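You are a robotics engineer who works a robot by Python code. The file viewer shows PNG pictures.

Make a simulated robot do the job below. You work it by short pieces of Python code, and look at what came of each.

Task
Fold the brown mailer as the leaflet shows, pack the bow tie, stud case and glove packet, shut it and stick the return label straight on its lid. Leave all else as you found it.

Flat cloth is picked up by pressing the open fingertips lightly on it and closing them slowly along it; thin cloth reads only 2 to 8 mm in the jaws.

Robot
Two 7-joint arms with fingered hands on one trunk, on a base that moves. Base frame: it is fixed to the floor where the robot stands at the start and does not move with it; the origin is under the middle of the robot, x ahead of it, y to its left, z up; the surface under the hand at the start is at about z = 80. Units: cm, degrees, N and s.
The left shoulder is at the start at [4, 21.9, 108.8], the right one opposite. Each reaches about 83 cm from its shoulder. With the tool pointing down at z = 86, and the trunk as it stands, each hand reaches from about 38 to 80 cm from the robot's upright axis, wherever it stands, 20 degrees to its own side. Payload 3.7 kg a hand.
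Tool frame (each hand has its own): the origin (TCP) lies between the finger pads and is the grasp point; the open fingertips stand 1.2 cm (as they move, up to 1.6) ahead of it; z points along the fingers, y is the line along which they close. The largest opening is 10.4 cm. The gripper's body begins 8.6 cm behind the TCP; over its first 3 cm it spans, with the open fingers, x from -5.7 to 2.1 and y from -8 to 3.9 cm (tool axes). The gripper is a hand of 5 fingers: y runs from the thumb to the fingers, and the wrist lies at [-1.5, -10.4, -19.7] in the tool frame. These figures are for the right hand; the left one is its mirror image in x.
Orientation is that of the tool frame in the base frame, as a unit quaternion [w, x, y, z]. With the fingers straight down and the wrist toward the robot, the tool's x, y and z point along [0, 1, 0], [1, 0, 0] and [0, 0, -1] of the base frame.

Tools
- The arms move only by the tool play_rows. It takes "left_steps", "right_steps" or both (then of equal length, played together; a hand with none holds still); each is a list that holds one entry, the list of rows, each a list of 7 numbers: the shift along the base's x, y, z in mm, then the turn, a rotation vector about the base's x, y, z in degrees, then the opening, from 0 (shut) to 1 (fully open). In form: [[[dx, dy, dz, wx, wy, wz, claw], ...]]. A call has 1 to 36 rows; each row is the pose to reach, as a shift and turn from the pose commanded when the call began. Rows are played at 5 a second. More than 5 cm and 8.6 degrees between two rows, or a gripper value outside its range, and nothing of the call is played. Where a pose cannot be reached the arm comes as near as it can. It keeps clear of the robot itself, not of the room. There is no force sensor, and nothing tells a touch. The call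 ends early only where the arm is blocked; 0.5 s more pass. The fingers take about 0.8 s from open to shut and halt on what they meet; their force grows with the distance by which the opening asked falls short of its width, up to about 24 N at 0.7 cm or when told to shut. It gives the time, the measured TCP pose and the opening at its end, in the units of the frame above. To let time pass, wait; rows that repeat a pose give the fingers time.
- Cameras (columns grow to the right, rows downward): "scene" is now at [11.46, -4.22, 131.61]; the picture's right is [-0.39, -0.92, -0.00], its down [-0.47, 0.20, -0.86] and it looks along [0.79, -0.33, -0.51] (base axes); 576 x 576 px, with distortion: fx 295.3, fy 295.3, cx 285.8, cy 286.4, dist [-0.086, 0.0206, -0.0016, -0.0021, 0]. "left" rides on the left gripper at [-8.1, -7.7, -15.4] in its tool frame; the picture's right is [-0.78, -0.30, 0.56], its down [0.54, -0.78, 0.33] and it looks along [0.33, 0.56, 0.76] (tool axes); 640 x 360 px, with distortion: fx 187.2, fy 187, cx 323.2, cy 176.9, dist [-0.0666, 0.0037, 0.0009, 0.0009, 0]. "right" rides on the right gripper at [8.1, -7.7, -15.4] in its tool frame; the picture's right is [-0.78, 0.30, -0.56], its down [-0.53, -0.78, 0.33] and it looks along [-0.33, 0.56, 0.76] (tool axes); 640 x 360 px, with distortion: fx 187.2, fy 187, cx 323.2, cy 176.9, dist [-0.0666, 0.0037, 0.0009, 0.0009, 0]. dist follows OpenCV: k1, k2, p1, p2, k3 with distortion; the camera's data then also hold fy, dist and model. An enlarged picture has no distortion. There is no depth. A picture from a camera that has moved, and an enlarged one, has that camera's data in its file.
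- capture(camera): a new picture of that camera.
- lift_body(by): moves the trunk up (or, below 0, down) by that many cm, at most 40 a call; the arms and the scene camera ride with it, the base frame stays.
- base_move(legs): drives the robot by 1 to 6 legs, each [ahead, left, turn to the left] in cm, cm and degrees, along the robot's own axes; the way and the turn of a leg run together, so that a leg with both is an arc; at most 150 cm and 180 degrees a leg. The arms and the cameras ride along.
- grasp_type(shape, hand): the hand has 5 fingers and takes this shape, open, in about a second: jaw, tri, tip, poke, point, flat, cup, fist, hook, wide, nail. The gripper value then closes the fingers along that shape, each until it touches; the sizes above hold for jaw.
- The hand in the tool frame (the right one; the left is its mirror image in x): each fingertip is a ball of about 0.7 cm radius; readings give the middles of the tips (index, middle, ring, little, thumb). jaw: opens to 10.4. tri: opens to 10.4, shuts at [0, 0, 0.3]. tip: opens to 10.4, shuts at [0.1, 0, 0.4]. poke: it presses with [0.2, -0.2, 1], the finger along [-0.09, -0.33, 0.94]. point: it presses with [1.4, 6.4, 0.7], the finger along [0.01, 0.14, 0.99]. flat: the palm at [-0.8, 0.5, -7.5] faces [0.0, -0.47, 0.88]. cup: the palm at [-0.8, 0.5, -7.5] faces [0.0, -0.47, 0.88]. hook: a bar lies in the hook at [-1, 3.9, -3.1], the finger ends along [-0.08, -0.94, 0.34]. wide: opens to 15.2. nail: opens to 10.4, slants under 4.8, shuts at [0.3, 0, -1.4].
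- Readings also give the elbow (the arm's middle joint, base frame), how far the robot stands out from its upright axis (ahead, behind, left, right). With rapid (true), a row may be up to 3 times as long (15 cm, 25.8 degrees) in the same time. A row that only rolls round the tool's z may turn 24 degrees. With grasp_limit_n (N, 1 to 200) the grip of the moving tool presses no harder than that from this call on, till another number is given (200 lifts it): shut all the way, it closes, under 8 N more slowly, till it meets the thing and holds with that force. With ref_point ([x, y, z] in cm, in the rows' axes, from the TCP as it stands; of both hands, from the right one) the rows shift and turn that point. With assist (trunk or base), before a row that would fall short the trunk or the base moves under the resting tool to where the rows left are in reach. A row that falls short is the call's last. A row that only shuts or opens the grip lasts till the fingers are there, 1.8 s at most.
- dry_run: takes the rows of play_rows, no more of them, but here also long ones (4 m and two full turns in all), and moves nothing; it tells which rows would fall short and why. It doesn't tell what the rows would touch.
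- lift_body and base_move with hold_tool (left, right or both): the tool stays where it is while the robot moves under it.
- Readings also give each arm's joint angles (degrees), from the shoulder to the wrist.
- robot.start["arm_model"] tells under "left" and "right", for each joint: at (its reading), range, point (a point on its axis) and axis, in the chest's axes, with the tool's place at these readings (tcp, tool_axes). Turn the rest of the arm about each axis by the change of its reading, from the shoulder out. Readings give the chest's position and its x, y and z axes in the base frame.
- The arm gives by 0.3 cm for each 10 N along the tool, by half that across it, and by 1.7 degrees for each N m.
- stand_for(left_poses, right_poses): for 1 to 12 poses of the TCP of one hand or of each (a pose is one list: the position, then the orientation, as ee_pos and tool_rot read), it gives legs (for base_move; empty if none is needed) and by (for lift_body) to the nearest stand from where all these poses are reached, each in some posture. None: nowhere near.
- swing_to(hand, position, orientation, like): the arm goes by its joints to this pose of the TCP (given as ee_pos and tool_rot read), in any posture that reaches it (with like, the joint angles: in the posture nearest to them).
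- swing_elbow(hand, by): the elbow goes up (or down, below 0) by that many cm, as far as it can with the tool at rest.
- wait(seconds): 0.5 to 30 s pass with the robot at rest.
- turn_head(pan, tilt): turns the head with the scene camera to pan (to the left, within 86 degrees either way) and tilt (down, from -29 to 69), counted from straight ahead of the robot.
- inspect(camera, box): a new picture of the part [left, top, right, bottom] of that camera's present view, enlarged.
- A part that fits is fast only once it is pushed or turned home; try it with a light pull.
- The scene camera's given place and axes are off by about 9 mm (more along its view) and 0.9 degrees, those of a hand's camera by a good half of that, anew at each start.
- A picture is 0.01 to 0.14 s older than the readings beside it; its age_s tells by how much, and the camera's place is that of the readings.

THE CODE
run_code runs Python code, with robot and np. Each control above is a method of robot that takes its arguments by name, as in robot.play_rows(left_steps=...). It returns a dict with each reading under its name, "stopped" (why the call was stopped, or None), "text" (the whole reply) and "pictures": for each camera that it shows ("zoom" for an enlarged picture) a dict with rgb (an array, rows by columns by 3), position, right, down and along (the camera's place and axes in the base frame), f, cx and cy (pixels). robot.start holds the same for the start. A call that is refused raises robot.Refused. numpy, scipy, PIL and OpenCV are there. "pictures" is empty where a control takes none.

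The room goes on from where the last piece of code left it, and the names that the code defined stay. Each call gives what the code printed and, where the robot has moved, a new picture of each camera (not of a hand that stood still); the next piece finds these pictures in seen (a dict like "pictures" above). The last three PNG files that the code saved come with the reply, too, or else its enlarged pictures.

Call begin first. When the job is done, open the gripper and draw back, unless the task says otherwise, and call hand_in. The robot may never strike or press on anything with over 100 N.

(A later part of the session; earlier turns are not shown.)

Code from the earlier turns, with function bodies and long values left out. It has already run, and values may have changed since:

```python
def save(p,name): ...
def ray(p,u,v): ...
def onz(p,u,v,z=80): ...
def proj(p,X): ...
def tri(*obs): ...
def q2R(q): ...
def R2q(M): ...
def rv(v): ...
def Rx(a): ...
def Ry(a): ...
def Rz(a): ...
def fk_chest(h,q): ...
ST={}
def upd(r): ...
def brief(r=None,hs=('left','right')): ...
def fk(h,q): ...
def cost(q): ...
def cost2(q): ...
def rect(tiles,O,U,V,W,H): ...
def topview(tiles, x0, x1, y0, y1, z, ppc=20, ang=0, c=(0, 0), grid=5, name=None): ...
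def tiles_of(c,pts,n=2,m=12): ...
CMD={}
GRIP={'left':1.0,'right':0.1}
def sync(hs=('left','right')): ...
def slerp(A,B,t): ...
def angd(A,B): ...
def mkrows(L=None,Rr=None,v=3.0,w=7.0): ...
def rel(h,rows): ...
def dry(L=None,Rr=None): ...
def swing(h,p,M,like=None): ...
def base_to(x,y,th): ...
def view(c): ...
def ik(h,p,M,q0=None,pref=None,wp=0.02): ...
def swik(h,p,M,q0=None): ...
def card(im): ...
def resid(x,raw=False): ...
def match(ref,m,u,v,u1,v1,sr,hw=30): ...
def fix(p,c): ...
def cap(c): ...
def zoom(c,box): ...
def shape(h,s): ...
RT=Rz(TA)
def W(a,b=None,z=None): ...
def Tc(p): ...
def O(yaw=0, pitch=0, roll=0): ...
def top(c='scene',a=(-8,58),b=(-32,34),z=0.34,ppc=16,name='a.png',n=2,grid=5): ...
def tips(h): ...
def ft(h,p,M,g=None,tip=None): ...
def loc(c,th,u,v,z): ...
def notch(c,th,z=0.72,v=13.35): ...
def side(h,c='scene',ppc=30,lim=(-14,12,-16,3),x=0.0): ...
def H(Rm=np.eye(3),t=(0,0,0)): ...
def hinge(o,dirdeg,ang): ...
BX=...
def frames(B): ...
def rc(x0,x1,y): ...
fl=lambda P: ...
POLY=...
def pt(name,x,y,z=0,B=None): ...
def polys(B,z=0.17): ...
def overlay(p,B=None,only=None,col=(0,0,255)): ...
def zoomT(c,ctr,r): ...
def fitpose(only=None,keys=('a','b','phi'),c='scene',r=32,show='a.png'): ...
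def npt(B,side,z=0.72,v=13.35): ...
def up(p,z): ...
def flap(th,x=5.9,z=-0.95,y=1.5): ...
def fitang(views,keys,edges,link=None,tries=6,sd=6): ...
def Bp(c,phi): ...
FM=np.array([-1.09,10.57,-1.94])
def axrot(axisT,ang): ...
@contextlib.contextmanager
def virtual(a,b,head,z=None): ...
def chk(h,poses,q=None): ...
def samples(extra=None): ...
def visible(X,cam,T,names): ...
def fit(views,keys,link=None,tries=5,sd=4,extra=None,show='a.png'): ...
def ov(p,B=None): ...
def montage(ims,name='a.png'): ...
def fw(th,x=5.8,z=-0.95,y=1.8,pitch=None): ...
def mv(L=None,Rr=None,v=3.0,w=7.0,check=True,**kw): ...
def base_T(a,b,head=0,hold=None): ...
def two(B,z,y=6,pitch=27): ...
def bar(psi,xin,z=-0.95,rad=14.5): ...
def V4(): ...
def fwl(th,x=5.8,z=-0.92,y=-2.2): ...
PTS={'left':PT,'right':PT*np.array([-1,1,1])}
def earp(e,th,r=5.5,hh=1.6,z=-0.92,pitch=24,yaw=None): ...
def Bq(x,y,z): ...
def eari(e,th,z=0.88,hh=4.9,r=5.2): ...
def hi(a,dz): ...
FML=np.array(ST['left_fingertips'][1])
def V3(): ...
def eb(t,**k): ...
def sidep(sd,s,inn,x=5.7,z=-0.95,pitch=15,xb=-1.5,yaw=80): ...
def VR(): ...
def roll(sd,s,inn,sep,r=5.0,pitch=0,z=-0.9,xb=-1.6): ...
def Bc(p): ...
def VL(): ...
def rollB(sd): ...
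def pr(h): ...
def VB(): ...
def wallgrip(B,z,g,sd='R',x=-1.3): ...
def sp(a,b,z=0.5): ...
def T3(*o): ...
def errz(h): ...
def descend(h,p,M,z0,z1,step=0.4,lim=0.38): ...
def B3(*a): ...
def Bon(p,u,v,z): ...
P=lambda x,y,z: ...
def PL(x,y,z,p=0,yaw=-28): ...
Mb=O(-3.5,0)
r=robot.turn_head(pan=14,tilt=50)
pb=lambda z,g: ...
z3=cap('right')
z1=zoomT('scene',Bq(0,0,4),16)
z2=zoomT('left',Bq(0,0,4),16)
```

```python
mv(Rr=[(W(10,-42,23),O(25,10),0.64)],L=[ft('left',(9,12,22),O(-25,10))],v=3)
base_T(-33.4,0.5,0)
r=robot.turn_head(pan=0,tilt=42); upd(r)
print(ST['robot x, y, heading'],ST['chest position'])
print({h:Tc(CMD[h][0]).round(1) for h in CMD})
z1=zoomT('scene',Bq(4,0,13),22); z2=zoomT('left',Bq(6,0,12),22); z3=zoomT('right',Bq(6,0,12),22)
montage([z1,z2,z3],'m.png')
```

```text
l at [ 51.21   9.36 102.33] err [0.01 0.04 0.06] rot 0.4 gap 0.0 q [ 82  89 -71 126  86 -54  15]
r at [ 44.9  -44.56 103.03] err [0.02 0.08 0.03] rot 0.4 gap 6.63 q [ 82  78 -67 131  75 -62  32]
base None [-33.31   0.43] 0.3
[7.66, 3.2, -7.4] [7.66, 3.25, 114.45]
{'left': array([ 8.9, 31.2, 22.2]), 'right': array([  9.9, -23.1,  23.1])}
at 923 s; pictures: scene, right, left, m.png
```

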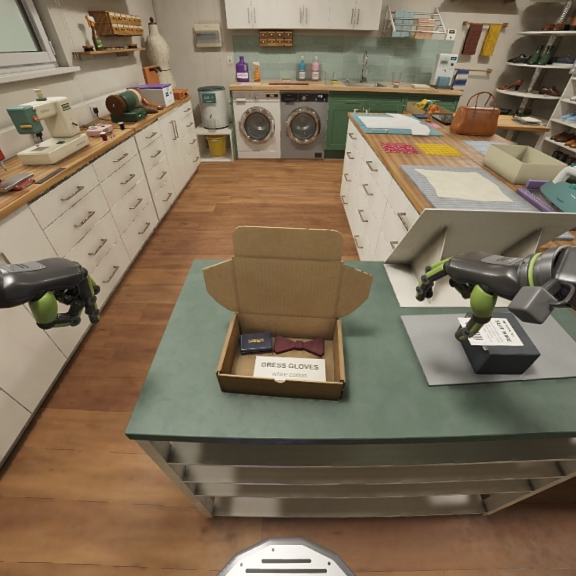

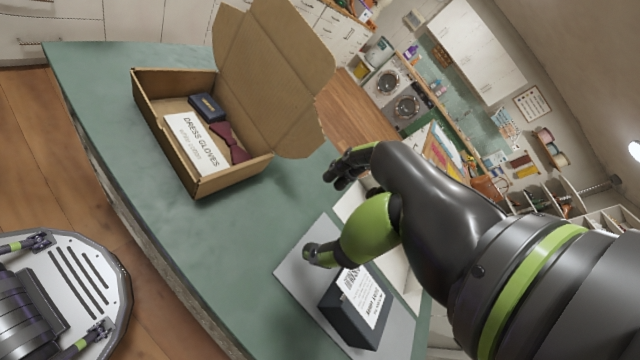

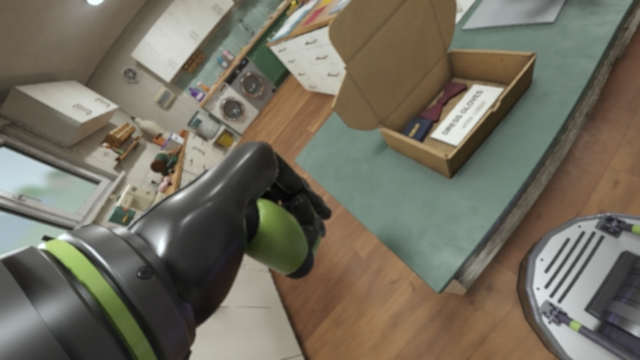

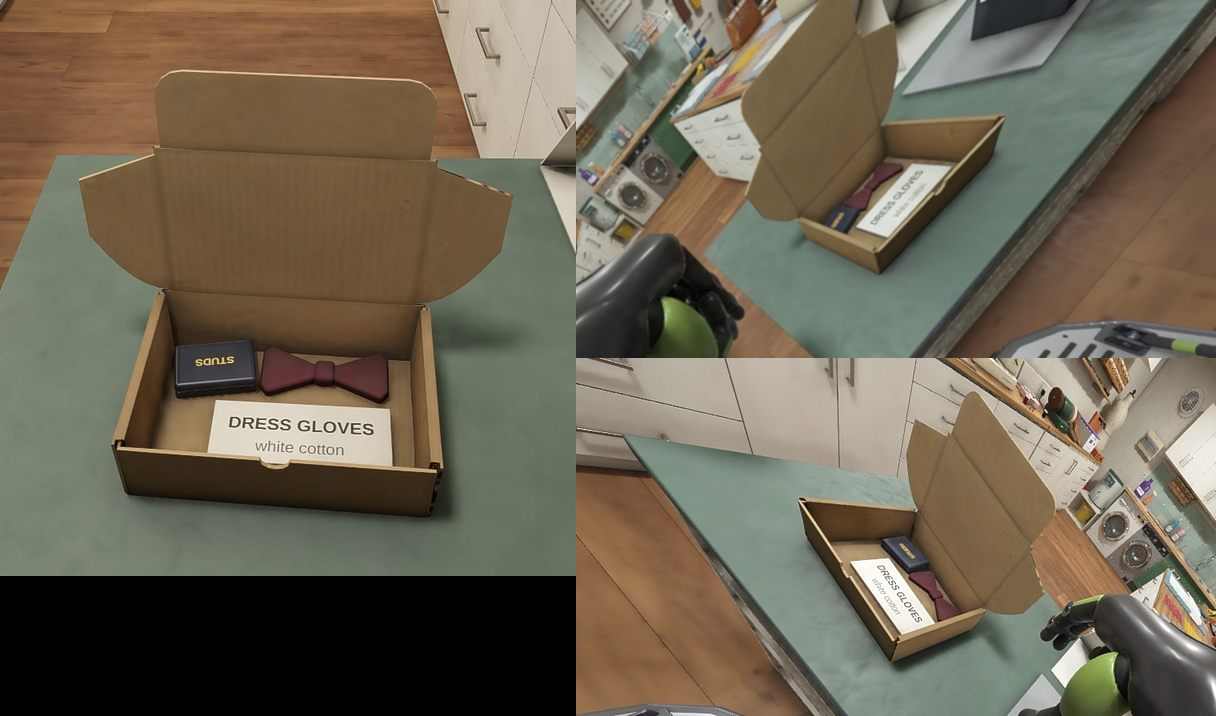

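```python
B0=dict(BX)
fit([z1,z2,z3],['a','b','phi','front','back','lid','wL','wR','tuck'],tries=3,sd=2)
print({k:round(v,1) for k,v in BX.items()})
for n in ['lid','wL','wR','tuck','back']:
    print(n,[np.round(Bc(pt(n,*q)),2) for q in [(0,0,0),(1,0,0),(0,1,0)]])
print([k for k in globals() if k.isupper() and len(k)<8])
```

```text
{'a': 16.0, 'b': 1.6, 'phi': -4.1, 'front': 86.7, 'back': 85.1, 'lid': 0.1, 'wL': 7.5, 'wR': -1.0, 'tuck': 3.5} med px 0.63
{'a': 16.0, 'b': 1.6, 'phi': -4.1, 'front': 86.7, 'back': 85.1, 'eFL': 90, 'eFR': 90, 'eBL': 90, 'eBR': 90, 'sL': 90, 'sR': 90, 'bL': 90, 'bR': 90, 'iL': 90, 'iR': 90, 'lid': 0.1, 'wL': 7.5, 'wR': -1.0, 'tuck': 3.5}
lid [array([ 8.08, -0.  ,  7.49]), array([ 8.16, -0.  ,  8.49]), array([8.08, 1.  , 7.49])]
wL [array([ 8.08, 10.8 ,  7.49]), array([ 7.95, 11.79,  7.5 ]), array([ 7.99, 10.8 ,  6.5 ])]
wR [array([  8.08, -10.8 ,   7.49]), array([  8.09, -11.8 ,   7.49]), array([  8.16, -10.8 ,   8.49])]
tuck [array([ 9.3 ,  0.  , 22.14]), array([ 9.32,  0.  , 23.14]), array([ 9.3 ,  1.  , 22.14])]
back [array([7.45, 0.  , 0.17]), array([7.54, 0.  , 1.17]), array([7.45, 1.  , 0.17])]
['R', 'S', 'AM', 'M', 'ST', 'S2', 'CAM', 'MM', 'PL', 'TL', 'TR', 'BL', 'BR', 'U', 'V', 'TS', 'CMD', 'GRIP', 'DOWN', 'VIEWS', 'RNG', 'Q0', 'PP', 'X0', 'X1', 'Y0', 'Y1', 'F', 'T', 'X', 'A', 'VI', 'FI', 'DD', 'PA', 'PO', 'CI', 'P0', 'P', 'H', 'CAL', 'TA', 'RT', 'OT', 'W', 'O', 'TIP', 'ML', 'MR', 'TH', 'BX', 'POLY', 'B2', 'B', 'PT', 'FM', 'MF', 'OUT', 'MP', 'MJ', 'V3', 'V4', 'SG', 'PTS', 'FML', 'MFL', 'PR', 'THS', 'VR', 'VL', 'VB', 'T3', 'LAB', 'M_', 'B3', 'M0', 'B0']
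at 923 s; pictures: a.png
```

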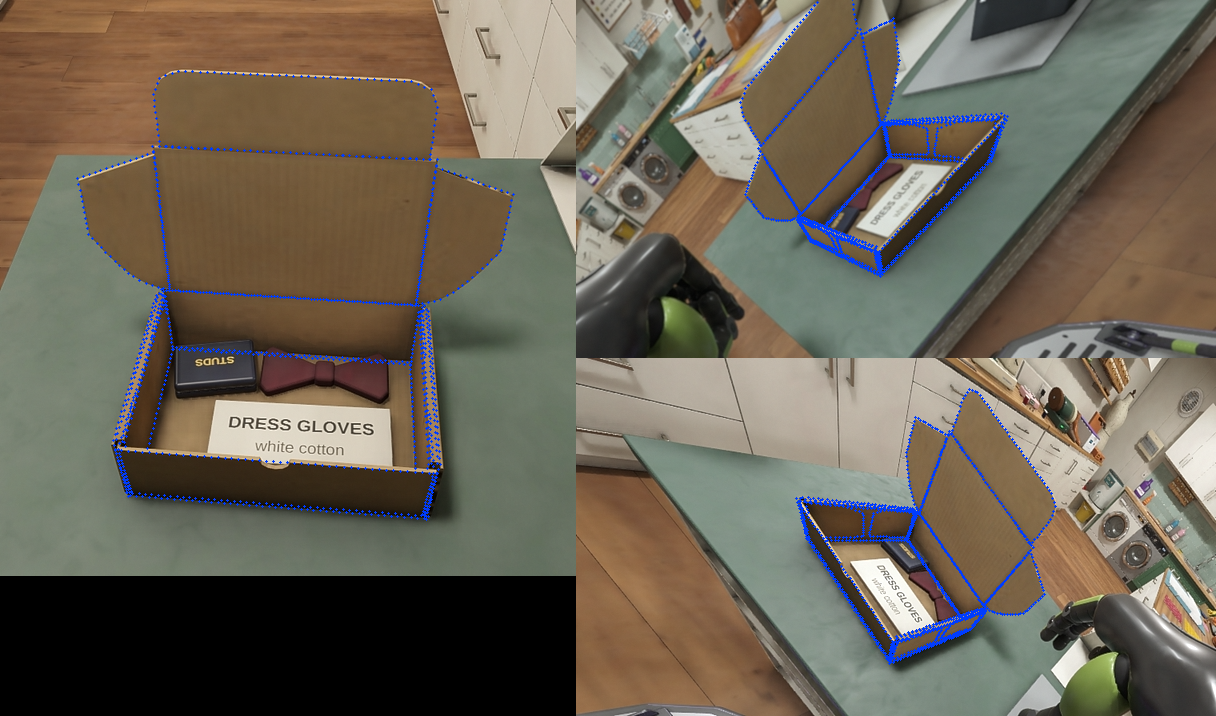

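```python
for k in ['wL','wR','tuck','lid']: print(k,np.round(POLY[k],2).tolist())
print('FM',FM,'FML',FML,'PTS',PTS)
def Mfrom(v_tool1,v_T1,v_tool2,v_T2):
    def fr(a,b):
        a=np.array(a,float);a/=np.linalg.norm(a);b=np.array(b,float);b-=a*(a@b);b/=np.linalg.norm(b);return np.stack([a,b,np.cross(a,b)],1)
    return RT@fr(v_T1,v_T2)@fr(v_tool1,v_tool2).T
print(np.round(RT,3), np.round(O(0,0),3), type(O(0,0)))
print(ST['left_joint angles'],ST['right_joint angles'])
```

```text
wL [[0.0, -0.2], [1.0, -0.35], [2.0, -0.85], [3.0, -1.7], [4.0, -2.95], [5.0, -4.45], [6.15, -6.4], [6.15, -11.85], [0.0, -14.1]]
wR [[0.0, 0.2], [1.0, 0.35], [2.0, 0.85], [3.0, 1.7], [4.0, 2.95], [5.0, 4.45], [6.15, 6.4], [6.15, 11.85], [0.0, 14.1]]
tuck [[0.0, -10.25], [4.5, -10.25], [5.9, -9.65], [6.5, -8.2], [6.5, 8.2], [5.9, 9.65], [4.5, 10.25], [0.0, 10.25]]
lid [[0.0, -10.8], [14.7, -10.8], [14.7, 10.8], [0.0, 10.8]]
FM [-1.09 10.57 -1.94] FML [ 1.01 10.58 -1.96] PTS {'left': array([-1.32,  5.94,  0.21]), 'right': array([1.35, 6.15, 0.04])}
[[ 0.99  0.13  0.  ]
 [-0.13  0.99 -0.  ]
 [-0.    0.    1.  ]] [[ 0.13  0.99  0.  ]
 [ 0.99 -0.13  0.  ]
 [ 0.    0.   -1.  ]] <class 'numpy.ndarray'>
[82.4, 89.1, -70.7, 126.0, 85.9, -53.7, 14.9] [81.8, 77.6, -67.2, 130.5, 74.7, -61.7, 32.4]
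at 923 s; pictures: none, as the robot has not moved
```

```python
def Bd(v): return Rz(BX['phi'])@np.array(v,float)
def Mflat(sd,psi=60,dip=12):
    s=1 if sd=='right' else -1
    f=Bd([np.cos(np.radians(psi))*np.cos(np.radians(dip)),s*np.sin(np.radians(psi))*np.cos(np.radians(dip)),-np.sin(np.radians(dip))])
    return Mfrom([0,0.88,0.47],f,[s,0,0],[0,0,1])
def wingp(w,ang,r=4.6,s=9.5,off=-0.87,B=None):
    B=dict(B or BX);B[w]=ang
    return pt(w,r,s if w=='wR' else -s,off,B)
MFr=Mflat('right')
def PW(ang,**k): return ft('right',wingp('wR',ang,**k),MFr,tip=FM)
print([Bc(wingp('wR',a)).round(1) for a in (-25,0,45,90,102)])
chk('right',[PW(-25)[:2],PW(45)[:2],PW(102)[:2]])
Mh=O(BX['phi'],0)
ph=pt('tuck',1.5,-3,0)
print(ph)
chk('left',[(W(ph+[0,0,9]),Mh),(W(ph),Mh)])
```

```text
[array([ 11.6, -14.6,  16.7]), array([  9.7, -15.4,  16.9]), array([  6.2, -14.7,  17.2]), array([  4.3, -11.7,  17.3]), array([  4.2, -10.7,  17.3])]
r [ 36  24   3  75  99 -95  28] 0.0 0.0 elbow [-11. -34.  12.] wrist [ 16. -39.  22.]
r [ 26  25   7  91 102 -93  34] 0.0 0.0 elbow [-15. -35.  10.] wrist [ 11. -39.  22.]
r [ 22  26   2  99 102 -86  38] 0.0 0.0 elbow [-17. -35.   9.] wrist [  9. -35.  23.]
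[25.06 -2.11 23.64]
l [ 96   3 -62  68  52 -97  51] 0.0 0.0 elbow [ 2. 23. 39.] wrist [15.  0. 52.]
l [ 80   3 -57  76  38 -97  51] 0.0 0.0 elbow [ 2. 23. 30.] wrist [15.  0. 43.]
at 923 s; pictures: none, as the robot has not moved
```

```python
shape('left','jaw'); shape('right','flat')
print(GRIP)
mv(L=[(W(12,22,33),O(-15,5),0.4),(W(ph+[0,4,10]),Mh,0.4),(W(ph+[0,0,9]),Mh,0.4),(W(ph),Mh,0.4)],v=2.5)
z1=zoomT('scene',Bq(6,0,20),18); z3=zoomT('right',Bq(6,0,18),18)
montage([z1,z3],'m.png')
```

```text
left jaw 9.54 [[-0.5, 5.27, 0.39], [1.04, 5.33, 0.37], [2.79, 5.4, 0.19], [4.35, 4.86, -1.37], [0.0, -5.67, 0.28]]
right flat 9.62 [[1.23, 9.48, -2.14], [-1.02, 10.53, -1.78], [-3.26, 9.06, -1.59], [-5.32, 6.8, -2.8], [4.66, 5.44, -4.54]]
{'left': 1.0, 'right': 1.0}
l at [ 65.22  -7.33 103.73] err [ 0.07 -0.21  0.09] rot 0.3 gap 4.19 q [ 95  10 -81  78  60 -84  63]
at 930 s; pictures: scene, right, left, m.png
```

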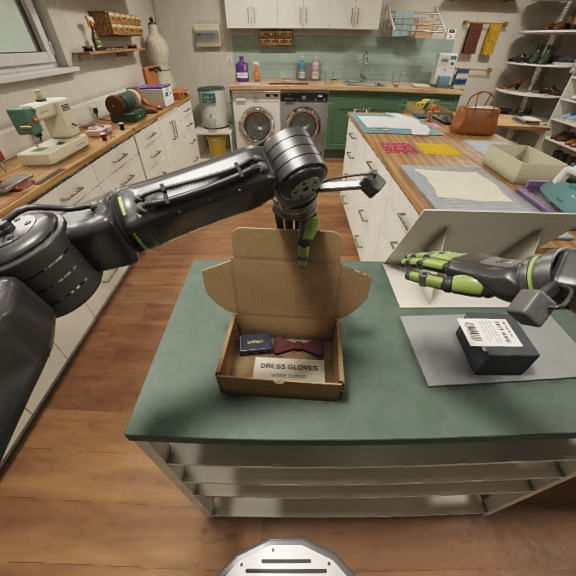

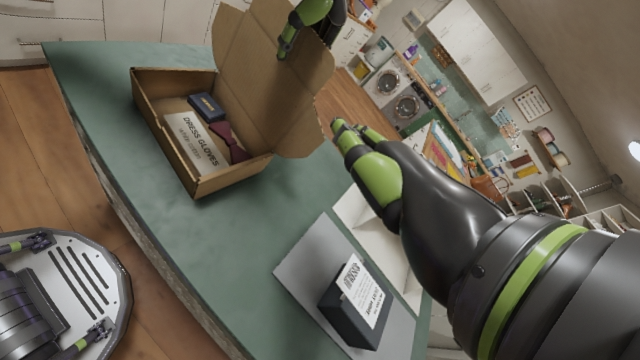

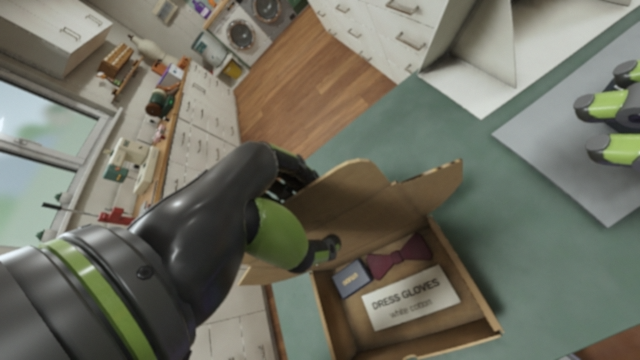

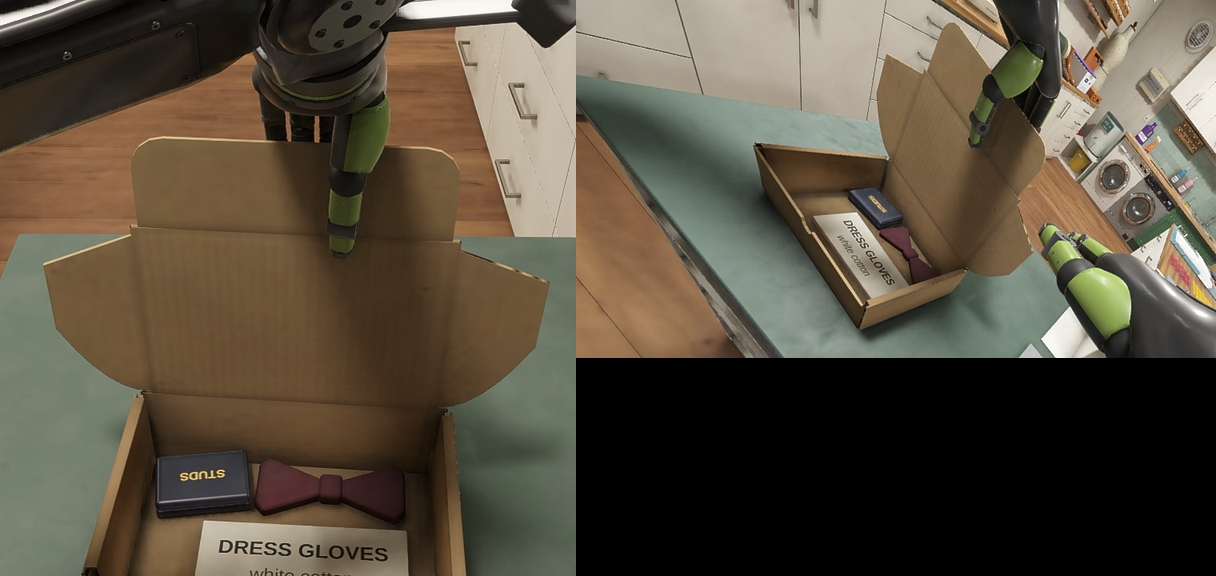

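```python
mv(L=[(W(ph),Mh,0.15),(W(ph),Mh,0.0),None,None],grasp_limit_n=18)
print(ST['left_finger_gap'],ST['left_fingertips'])
a0=PW(-28)
pre=(a0[0]+RT@Bd([0,-6,0]),MFr,1.0)
mv(Rr=[(pre[0]+RT@Bd([-3,-2,2]),MFr,1.0),pre,(a0[0],MFr,1.0)],v=2.5)
z1=zoomT('scene',Bq(6,-4,17),18); z3=zoomT('left',Bq(6,-10,15),14)
mv(Rr=[PW(a) for a in range(-15,46,15)],v=0.7)
z2=zoomT('scene',Bq(6,-4,17),18); z4=zoomT('left',Bq(6,-10,15),14)
montage([z1,z2,z3,z4],'m.png')
```

```text
l at [ 65.26  -7.31 103.7 ] err [ 0.11 -0.19  0.06] rot 0.2 gap 0.0 q [ 95  10 -81  78  60 -84  62]
0.0 [[-1.21, 0.17, 0.39], [1.12, 0.31, 0.32], [2.7, 0.12, -0.01], [4.18, 0.18, -1.26], [-0.32, -0.98, 0.34]]
r at [ 54.84 -20.43  99.62] err [-0.05 -0.09  0.09] rot 0.1 gap 0.02 q [ 49  51 -48  77 142 -66  12]
r at [ 49.59 -19.55  99.85] err [ 0.17 -0.13 -0.14] rot 0.4 gap 9.6 q [ 41  60 -44  92 144 -59  13]
at 940 s; pictures: scene, right, left, m.png
```

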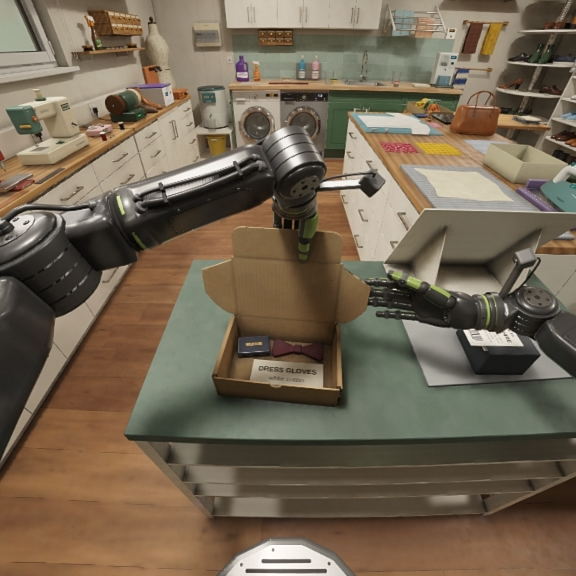

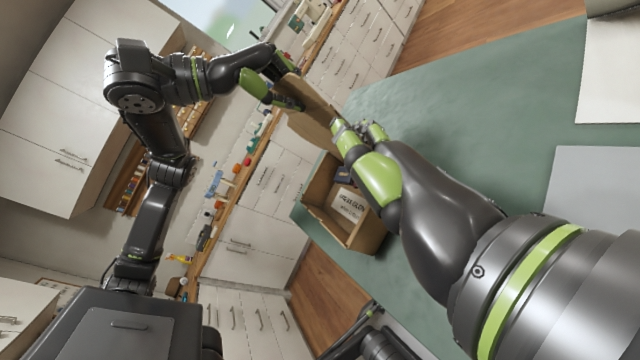

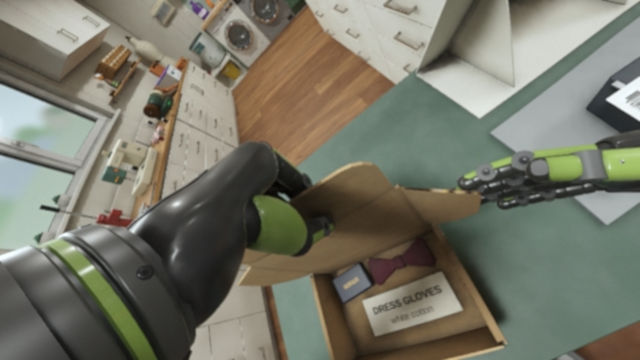

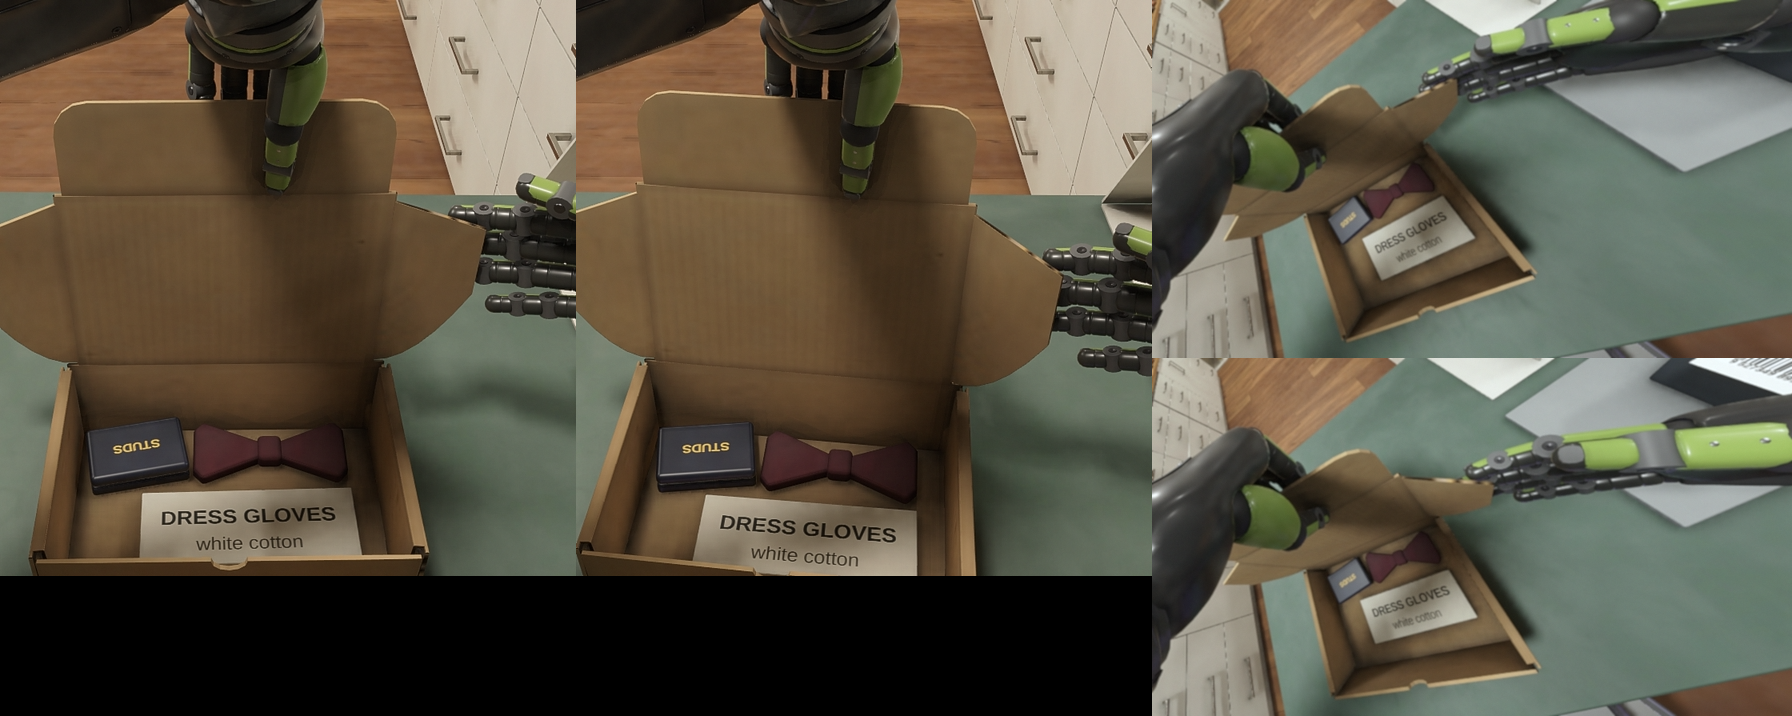

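```python
def VW(): return [zoomT('scene',Bq(3,0,13),21),zoomT('left',Bq(4,0,10),20),zoomT('right',Bq(4,0,12),20)]
BX['phi']=-7;BX['wR']=30;BX['a']=15;BX['b']=0.5
fit(VW(),['a','b','phi','back','lid','wL','wR','tuck'],tries=6,sd=3)
print(ST['left_fingertips'])
```

```text
{'a': 15.2, 'b': 1.8, 'phi': -5.7, 'back': 85.8, 'lid': -3.6, 'wL': 7.0, 'wR': 28.1, 'tuck': 4.6} med px 1.0
[[-0.5, 0.14, 0.38], [1.15, 0.34, 0.27], [2.79, 0.26, 0.1], [4.22, 0.41, -1.18], [-0.08, -0.97, 0.32]]
at 940 s; pictures: a.png
```

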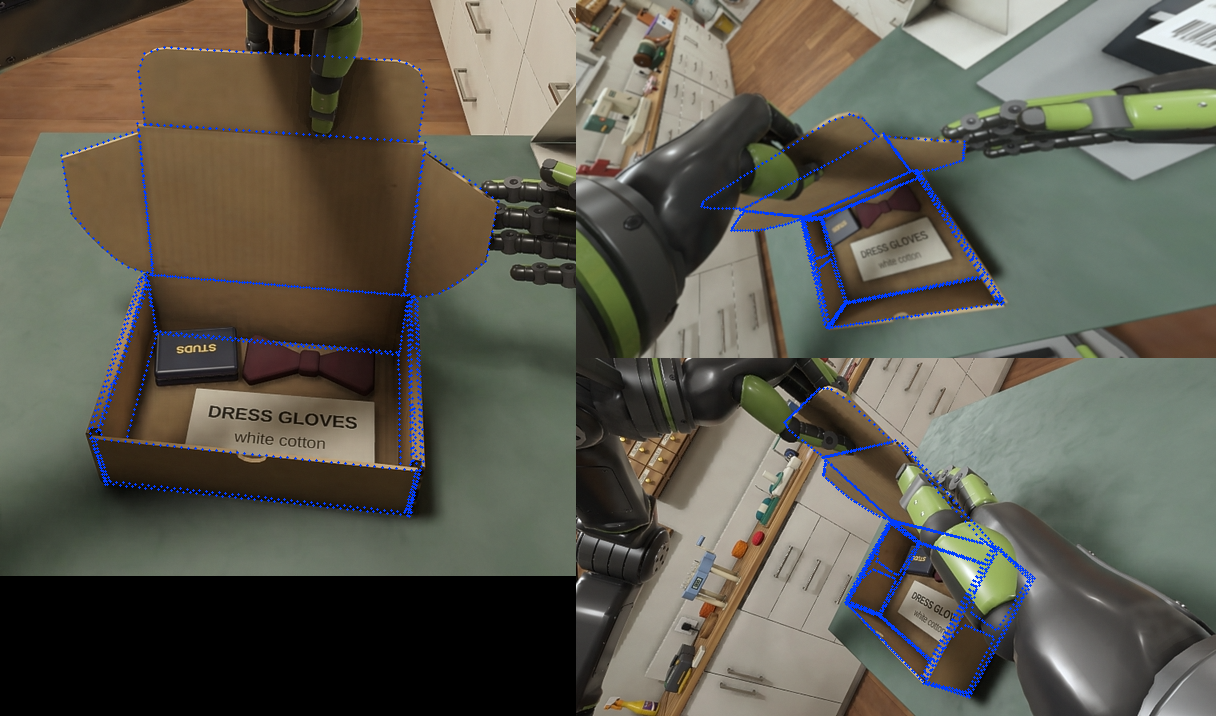

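```python
def loc(name,p,B=None):
    o=pt(name,0,0,0,B);A_=np.stack([pt(name,*e,B)-o for e in np.eye(3)],1);return np.linalg.solve(A_,np.array(p)-o).round(2)
print([loc('wR',t) for t in tips('right')[:3]])
mv(Rr=[PW(a) for a in (40,50,60,72)],v=0.6)
BX['wR']=65
fit(VW(),['a','b','phi','back','lid','wL','wR','tuck'],tries=6,sd=3)
print([loc('wR',t) for t in tips('right')[:3]])
```

```text
[array([ 5.07, 11.92, -0.81]), array([ 4.27,  9.39, -0.63]), array([ 5.54,  7.46, -0.73])]
r at [ 47.73 -17.6  100.24] err [ 0.09 -0.26 -0.05] rot 0.5 gap 9.6 q [ 38  62 -44  99 144 -54  15]
{'a': 15.2, 'b': 2.0, 'phi': -6.9, 'back': 86.5, 'lid': -4.1, 'wL': 5.2, 'wR': 61.2, 'tuck': 1.8} med px 1.02
[array([ 5.35, 11.99, -0.59]), array([ 4.3 ,  9.62, -0.61]), array([ 5.31,  7.52, -1.53])]
at 942 s; pictures: scene, right, a.png
```

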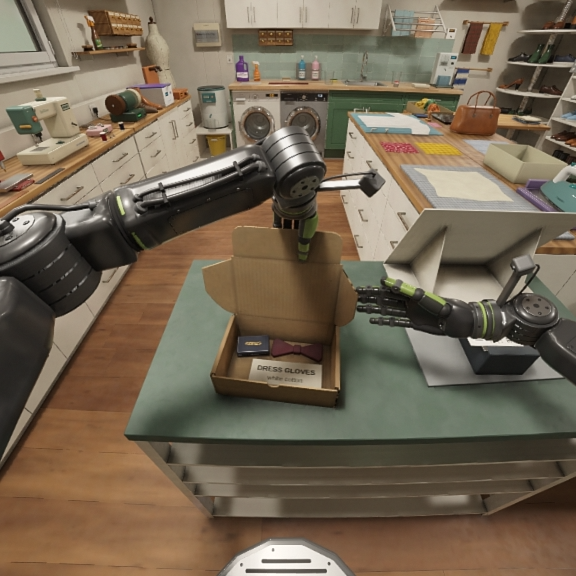

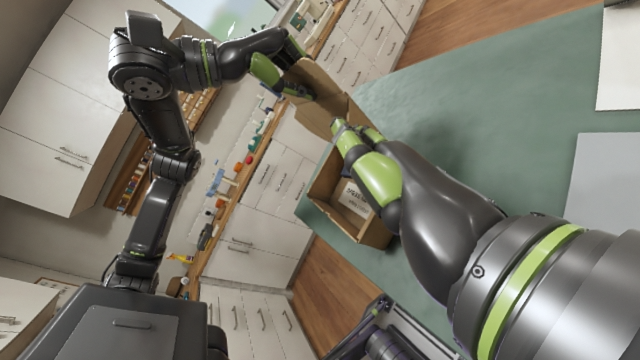

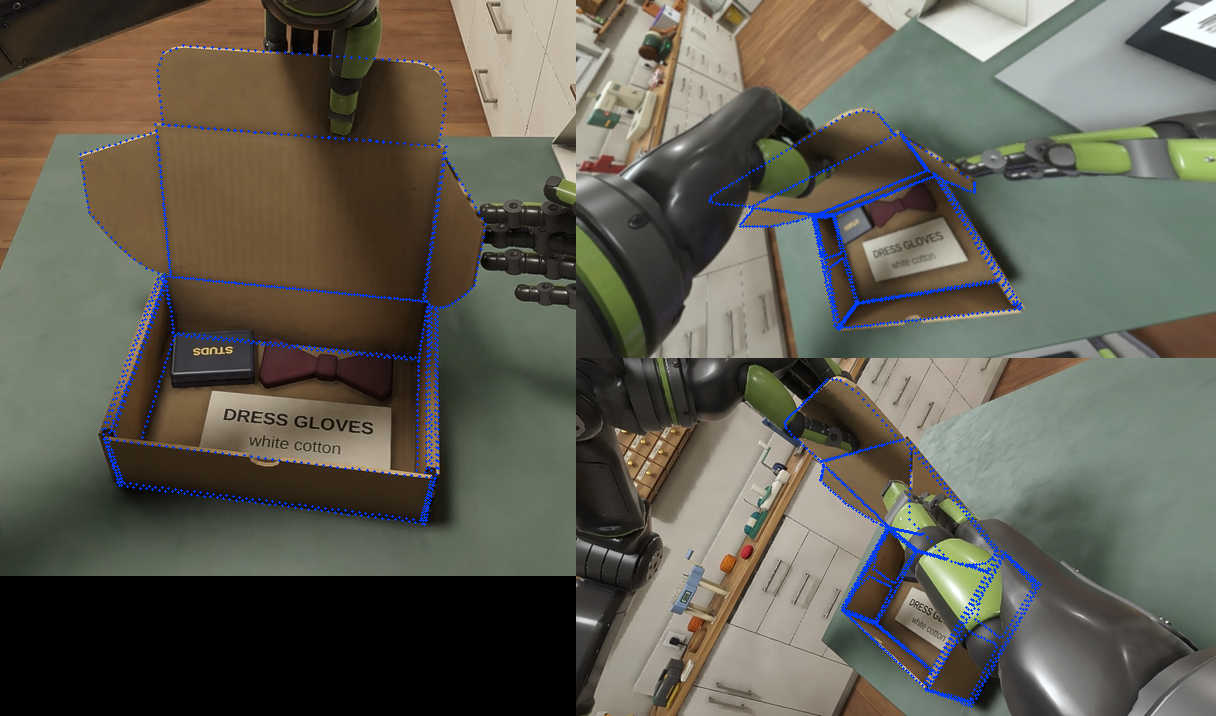

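```python
mv(Rr=[PW(a,r=4.7) for a in (80,90,100,108)],v=0.6)
BX['wR']=98
fit(VW(),['a','b','phi','back','lid','wL','wR','tuck'],tries=6,sd=3)
print([loc('wR',t) for t in tips('right')[:3]])
```

```text
r at [ 47.43 -14.25 100.32] err [ 0.09 -0.03 -0.04] rot 0.4 gap 9.6 q [ 40  61 -47 104 142 -48  17]
{'a': 15.5, 'b': 1.0, 'phi': -1.0, 'back': 87.9, 'lid': -5.1, 'wL': 6.1, 'wR': 109.1, 'tuck': 4.4} med px 1.02
[array([ 6.19, 11.8 , -1.52]), array([ 5.9 ,  9.39, -0.68]), array([ 5.95,  7.3 , -2.11])]
at 944 s; pictures: scene, right, a.png
```

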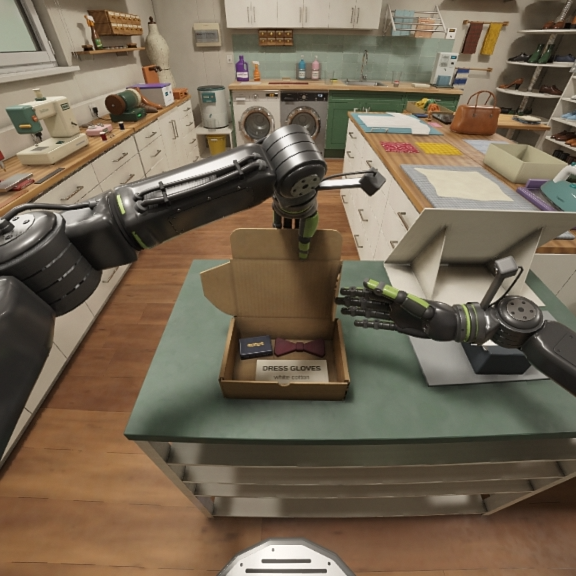

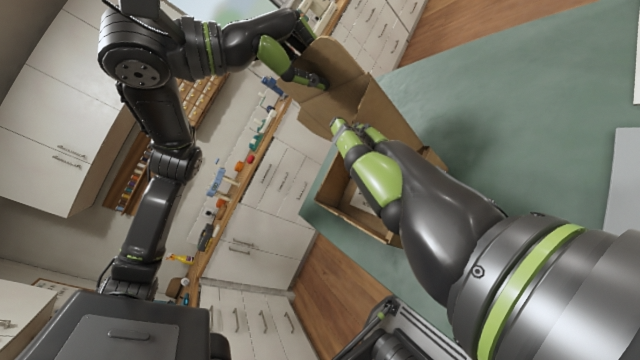

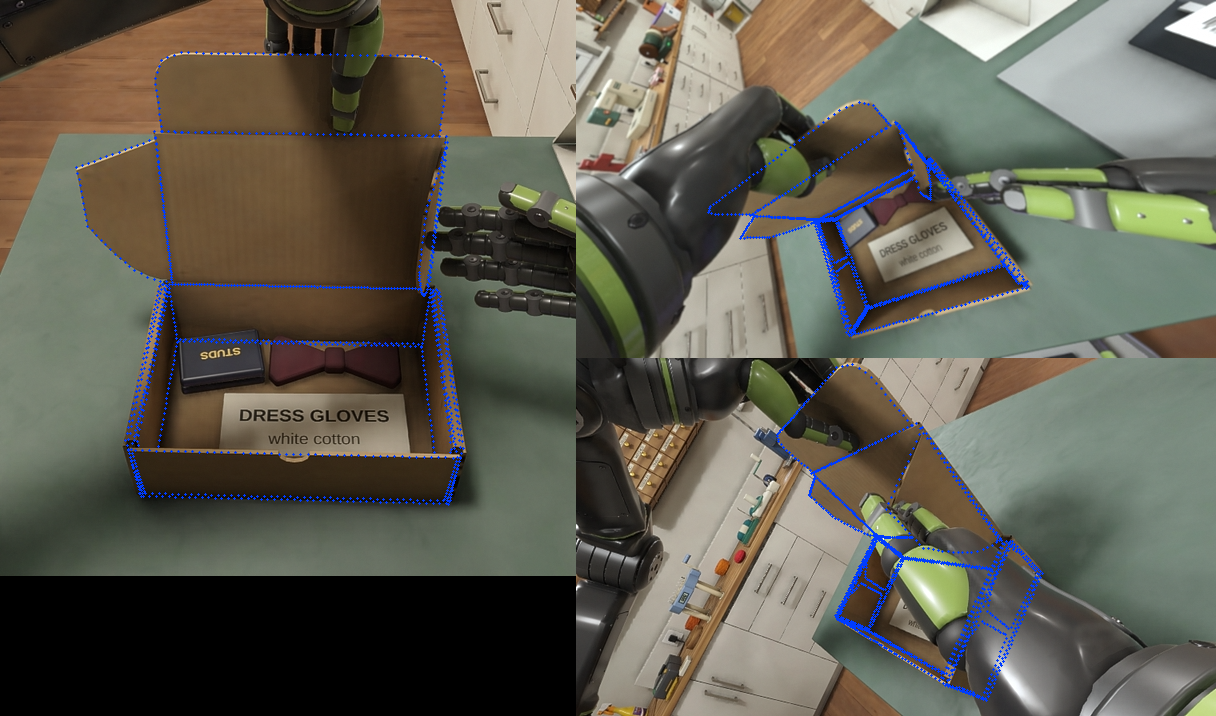

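```python
p=CMD['right'][0].copy()
mv(Rr=[(p+RT@np.array([0.6,-2.5,0]),MFr,1.0),(p+RT@np.array([0.8,-6,0]),MFr,1.0),(p+RT@np.array([-2,-10,3]),MFr,1.0)],v=0.9)
mv(L=[(W(ph),Mh,0.2),(W(ph),Mh,0.4),None,(W(ph+[0,0,9]),Mh,0.4),(W(ph+[-8,10,11]),O(-10,0),0.4)],v=2)
BX['wR']=78
fit(VW(),['a','b','phi','back','lid','wL','wR','tuck'],tries=6,sd=3)
```

```text
r at [ 44.03 -24.09 103.27] err [ 0.01 -0.23 -0.09] rot 0.2 gap 9.6 q [ 35  74 -40  99 155 -62   9]
l at [ 58.68   3.74 114.77] err [ 0.12 -0.12  0.13] rot 0.2 gap 4.22 q [104  29 -70  99  74 -95  56]
{'a': 15.6, 'b': 0.5, 'phi': 2.3, 'back': 85.8, 'lid': -0.9, 'wL': 7.1, 'wR': 68.2, 'tuck': 4.1} med px 0.75
at 952 s; pictures: scene, right, left, a.png
```

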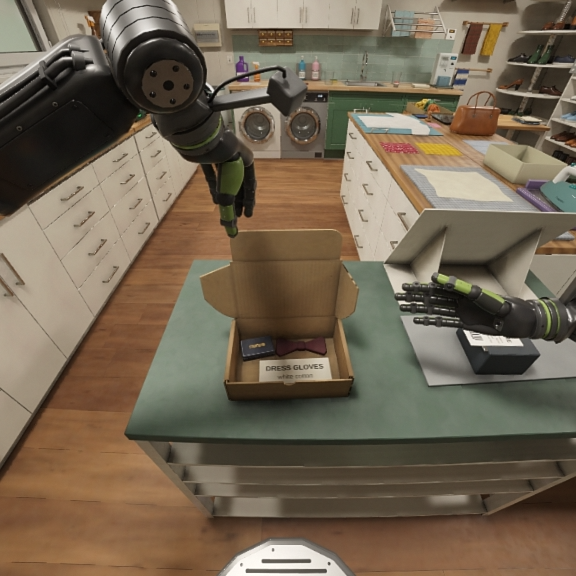

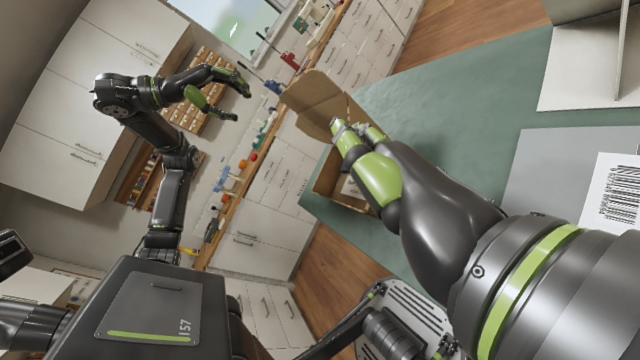

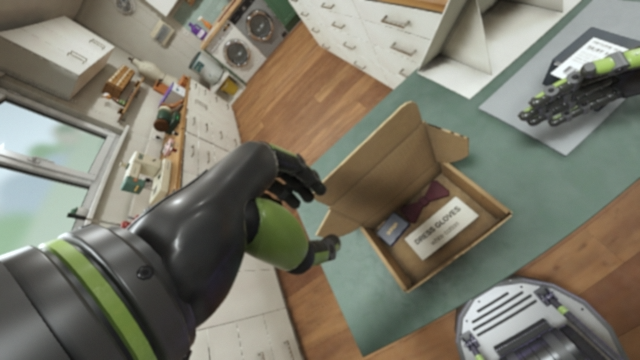

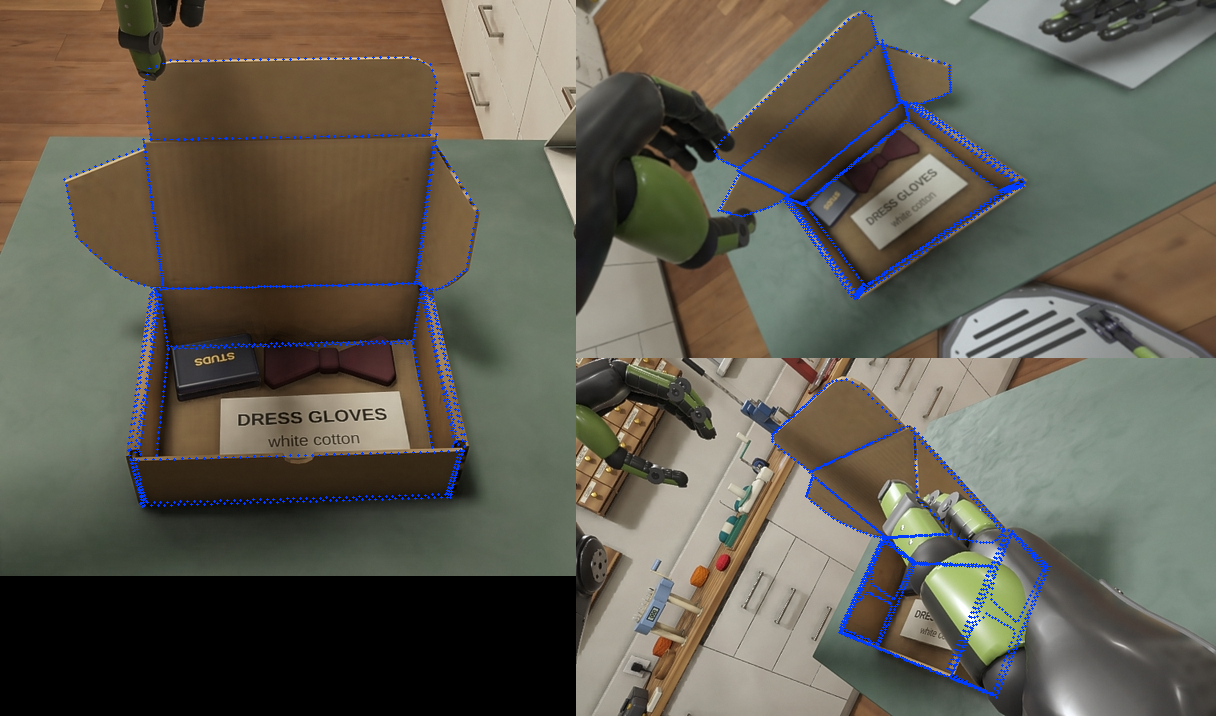

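```python
mv(L=[(W(10,26,28),O(-25,10),0.4)],v=3)
shape('left','flat')
shape('right','jaw')
Mh=O(BX['phi']+3,0); ph=pt('tuck',1.5,3.5,0)
MFl=Mflat('left')
def PWL(ang,**k): return ft('left',wingp('wL',ang,**k),MFl,tip=FML,g=1.0)
a0=PWL(-22)
pre=(a0[0]+RT@Bd([0,6,0]),MFl,1.0)
mv(Rr=[(W(12,-20,34),O(20,5),0.4),(W(ph+[0,-4,10]),Mh,0.4),(W(ph+[0,0,9]),Mh,0.4),(W(ph),Mh,0.4)],v=2.5)
mv(L=[(pre[0]+RT@Bd([-3,3,3]),MFl,1.0),pre],v=2.5)
mv(Rr=[(W(ph),Mh,0.15),(W(ph),Mh,0.0),None,None],grasp_limit_n=18)
print(ST['right_fingertips'])
fit(VW(),['a','b','phi','back','lid','wL','wR','tuck'],tries=6,sd=3)
```

```text
l at [ 54.12  22.57 108.04] err [ 0.13 -0.18  0.04] rot 0.3 gap 4.22 q [ 85  77 -60 126  84 -68  26]
left flat 9.6 [[-1.16, 9.15, -2.06], [1.01, 10.34, -1.58], [3.25, 9.2, -1.71], [5.39, 7.33, -3.32], [-4.55, 5.44, -4.6]]
right jaw 9.94 [[0.65, 6.02, 0.23], [-1.11, 6.24, 0.42], [-2.81, 6.28, -0.09], [-4.38, 5.94, -2.05], [0.5, -5.31, 0.3]]
r at [ 65.83  -0.64 103.44] err [ 0.05  0.03 -0.2 ] rot 0.1 gap 4.21 q [ 89   8 -72  78  52 -89  59]
l at [60.01 20.61 99.53] err [ 0.02 -0.19  0.06] rot 0.1 gap 0.0 q [ 53  53 -50  65 146 -79   6]
r at [ 65.83  -0.64 103.41] err [ 0.05  0.03 -0.23] rot 0.3 gap 0.81 q [ 90   8 -72  78  53 -89  59]
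[[0.59, 0.69, 0.28], [-1.1, 0.62, 0.38], [-2.73, 0.66, 0.02], [-4.35, 0.66, -1.22], [0.08, -0.7, 0.11]]
{'a': 15.6, 'b': 0.6, 'phi': 2.3, 'back': 86.5, 'lid': -2.1, 'wL': 6.3, 'wR': 68.3, 'tuck': 1.1} med px 0.95
at 969 s; pictures: scene, right, left, a.png
```

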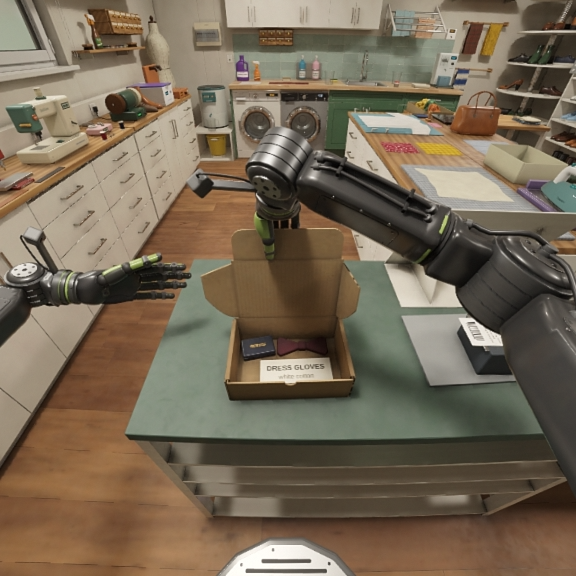

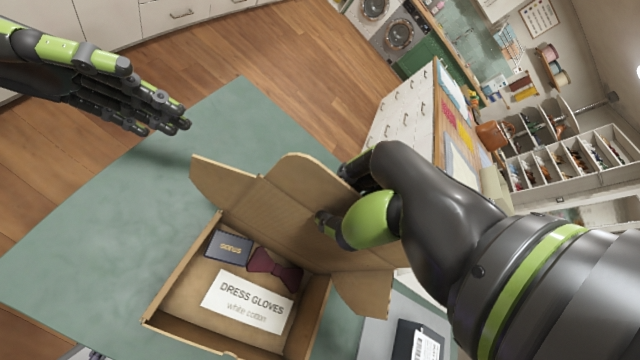

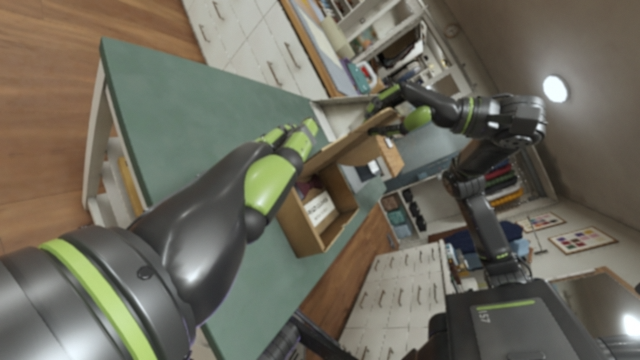

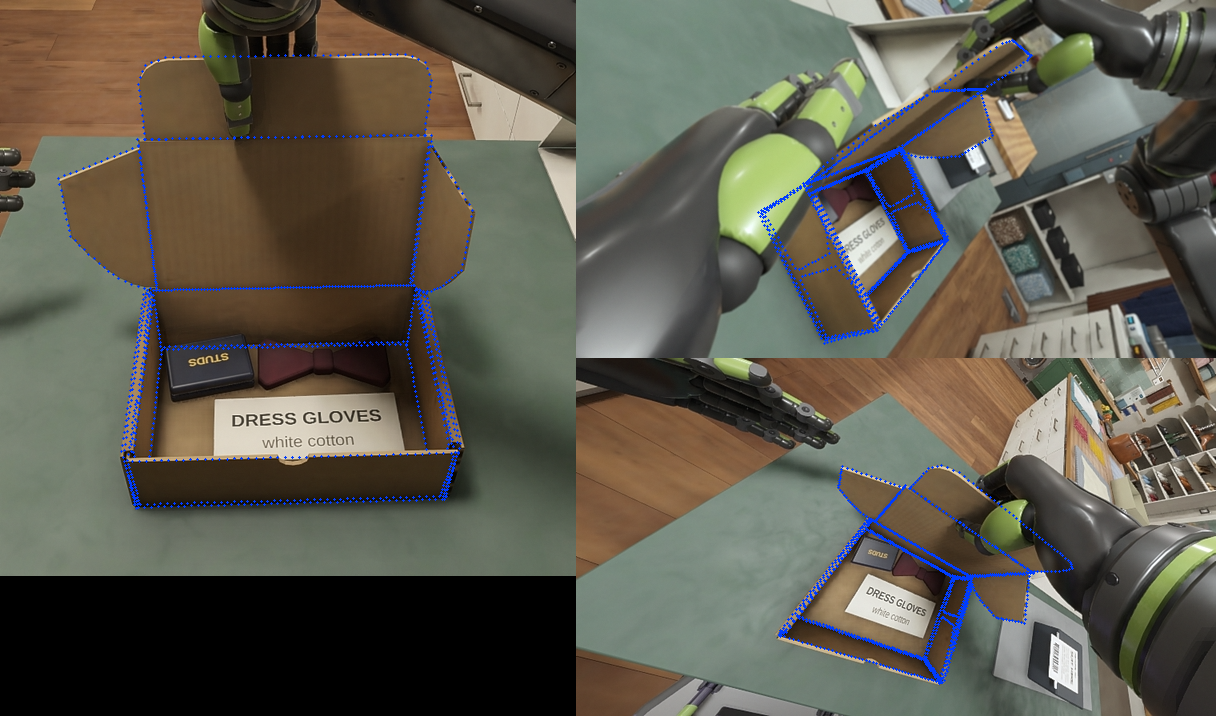

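```python
mv(L=[PWL(-20)],v=2)
mv(L=[PWL(a,r=4.7) for a in (-5,10,25,40,52)],v=0.7)
BX['wL']=35
fit(VW(),['a','b','phi','back','lid','wL','wR','tuck'],tries=6,sd=3)
print([loc('wL',t) for t in tips('left')[:3]])
```

```text
l at [59.49 14.85 99.56] err [ 0.21 -0.13  0.1 ] rot 0.2 gap 0.0 q [ 52  51 -50  73 144 -70  10]
l at [53.9  14.96 99.96] err [ 0.17 -0.1  -0.05] rot 0.6 gap 9.6 q [ 45  61 -49  90 147 -62  11]
{'a': 14.8, 'b': 0.0, 'phi': 5.3, 'back': 82.1, 'lid': 3.4, 'wL': 28.9, 'wR': 65.2, 'tuck': -7.4} med px 1.15
[array([  4.85, -11.95,  -0.18]), array([ 4.11, -9.53, -0.39]), array([ 5.35, -7.53, -0.49])]
at 973 s; pictures: scene, right, left, a.png
```

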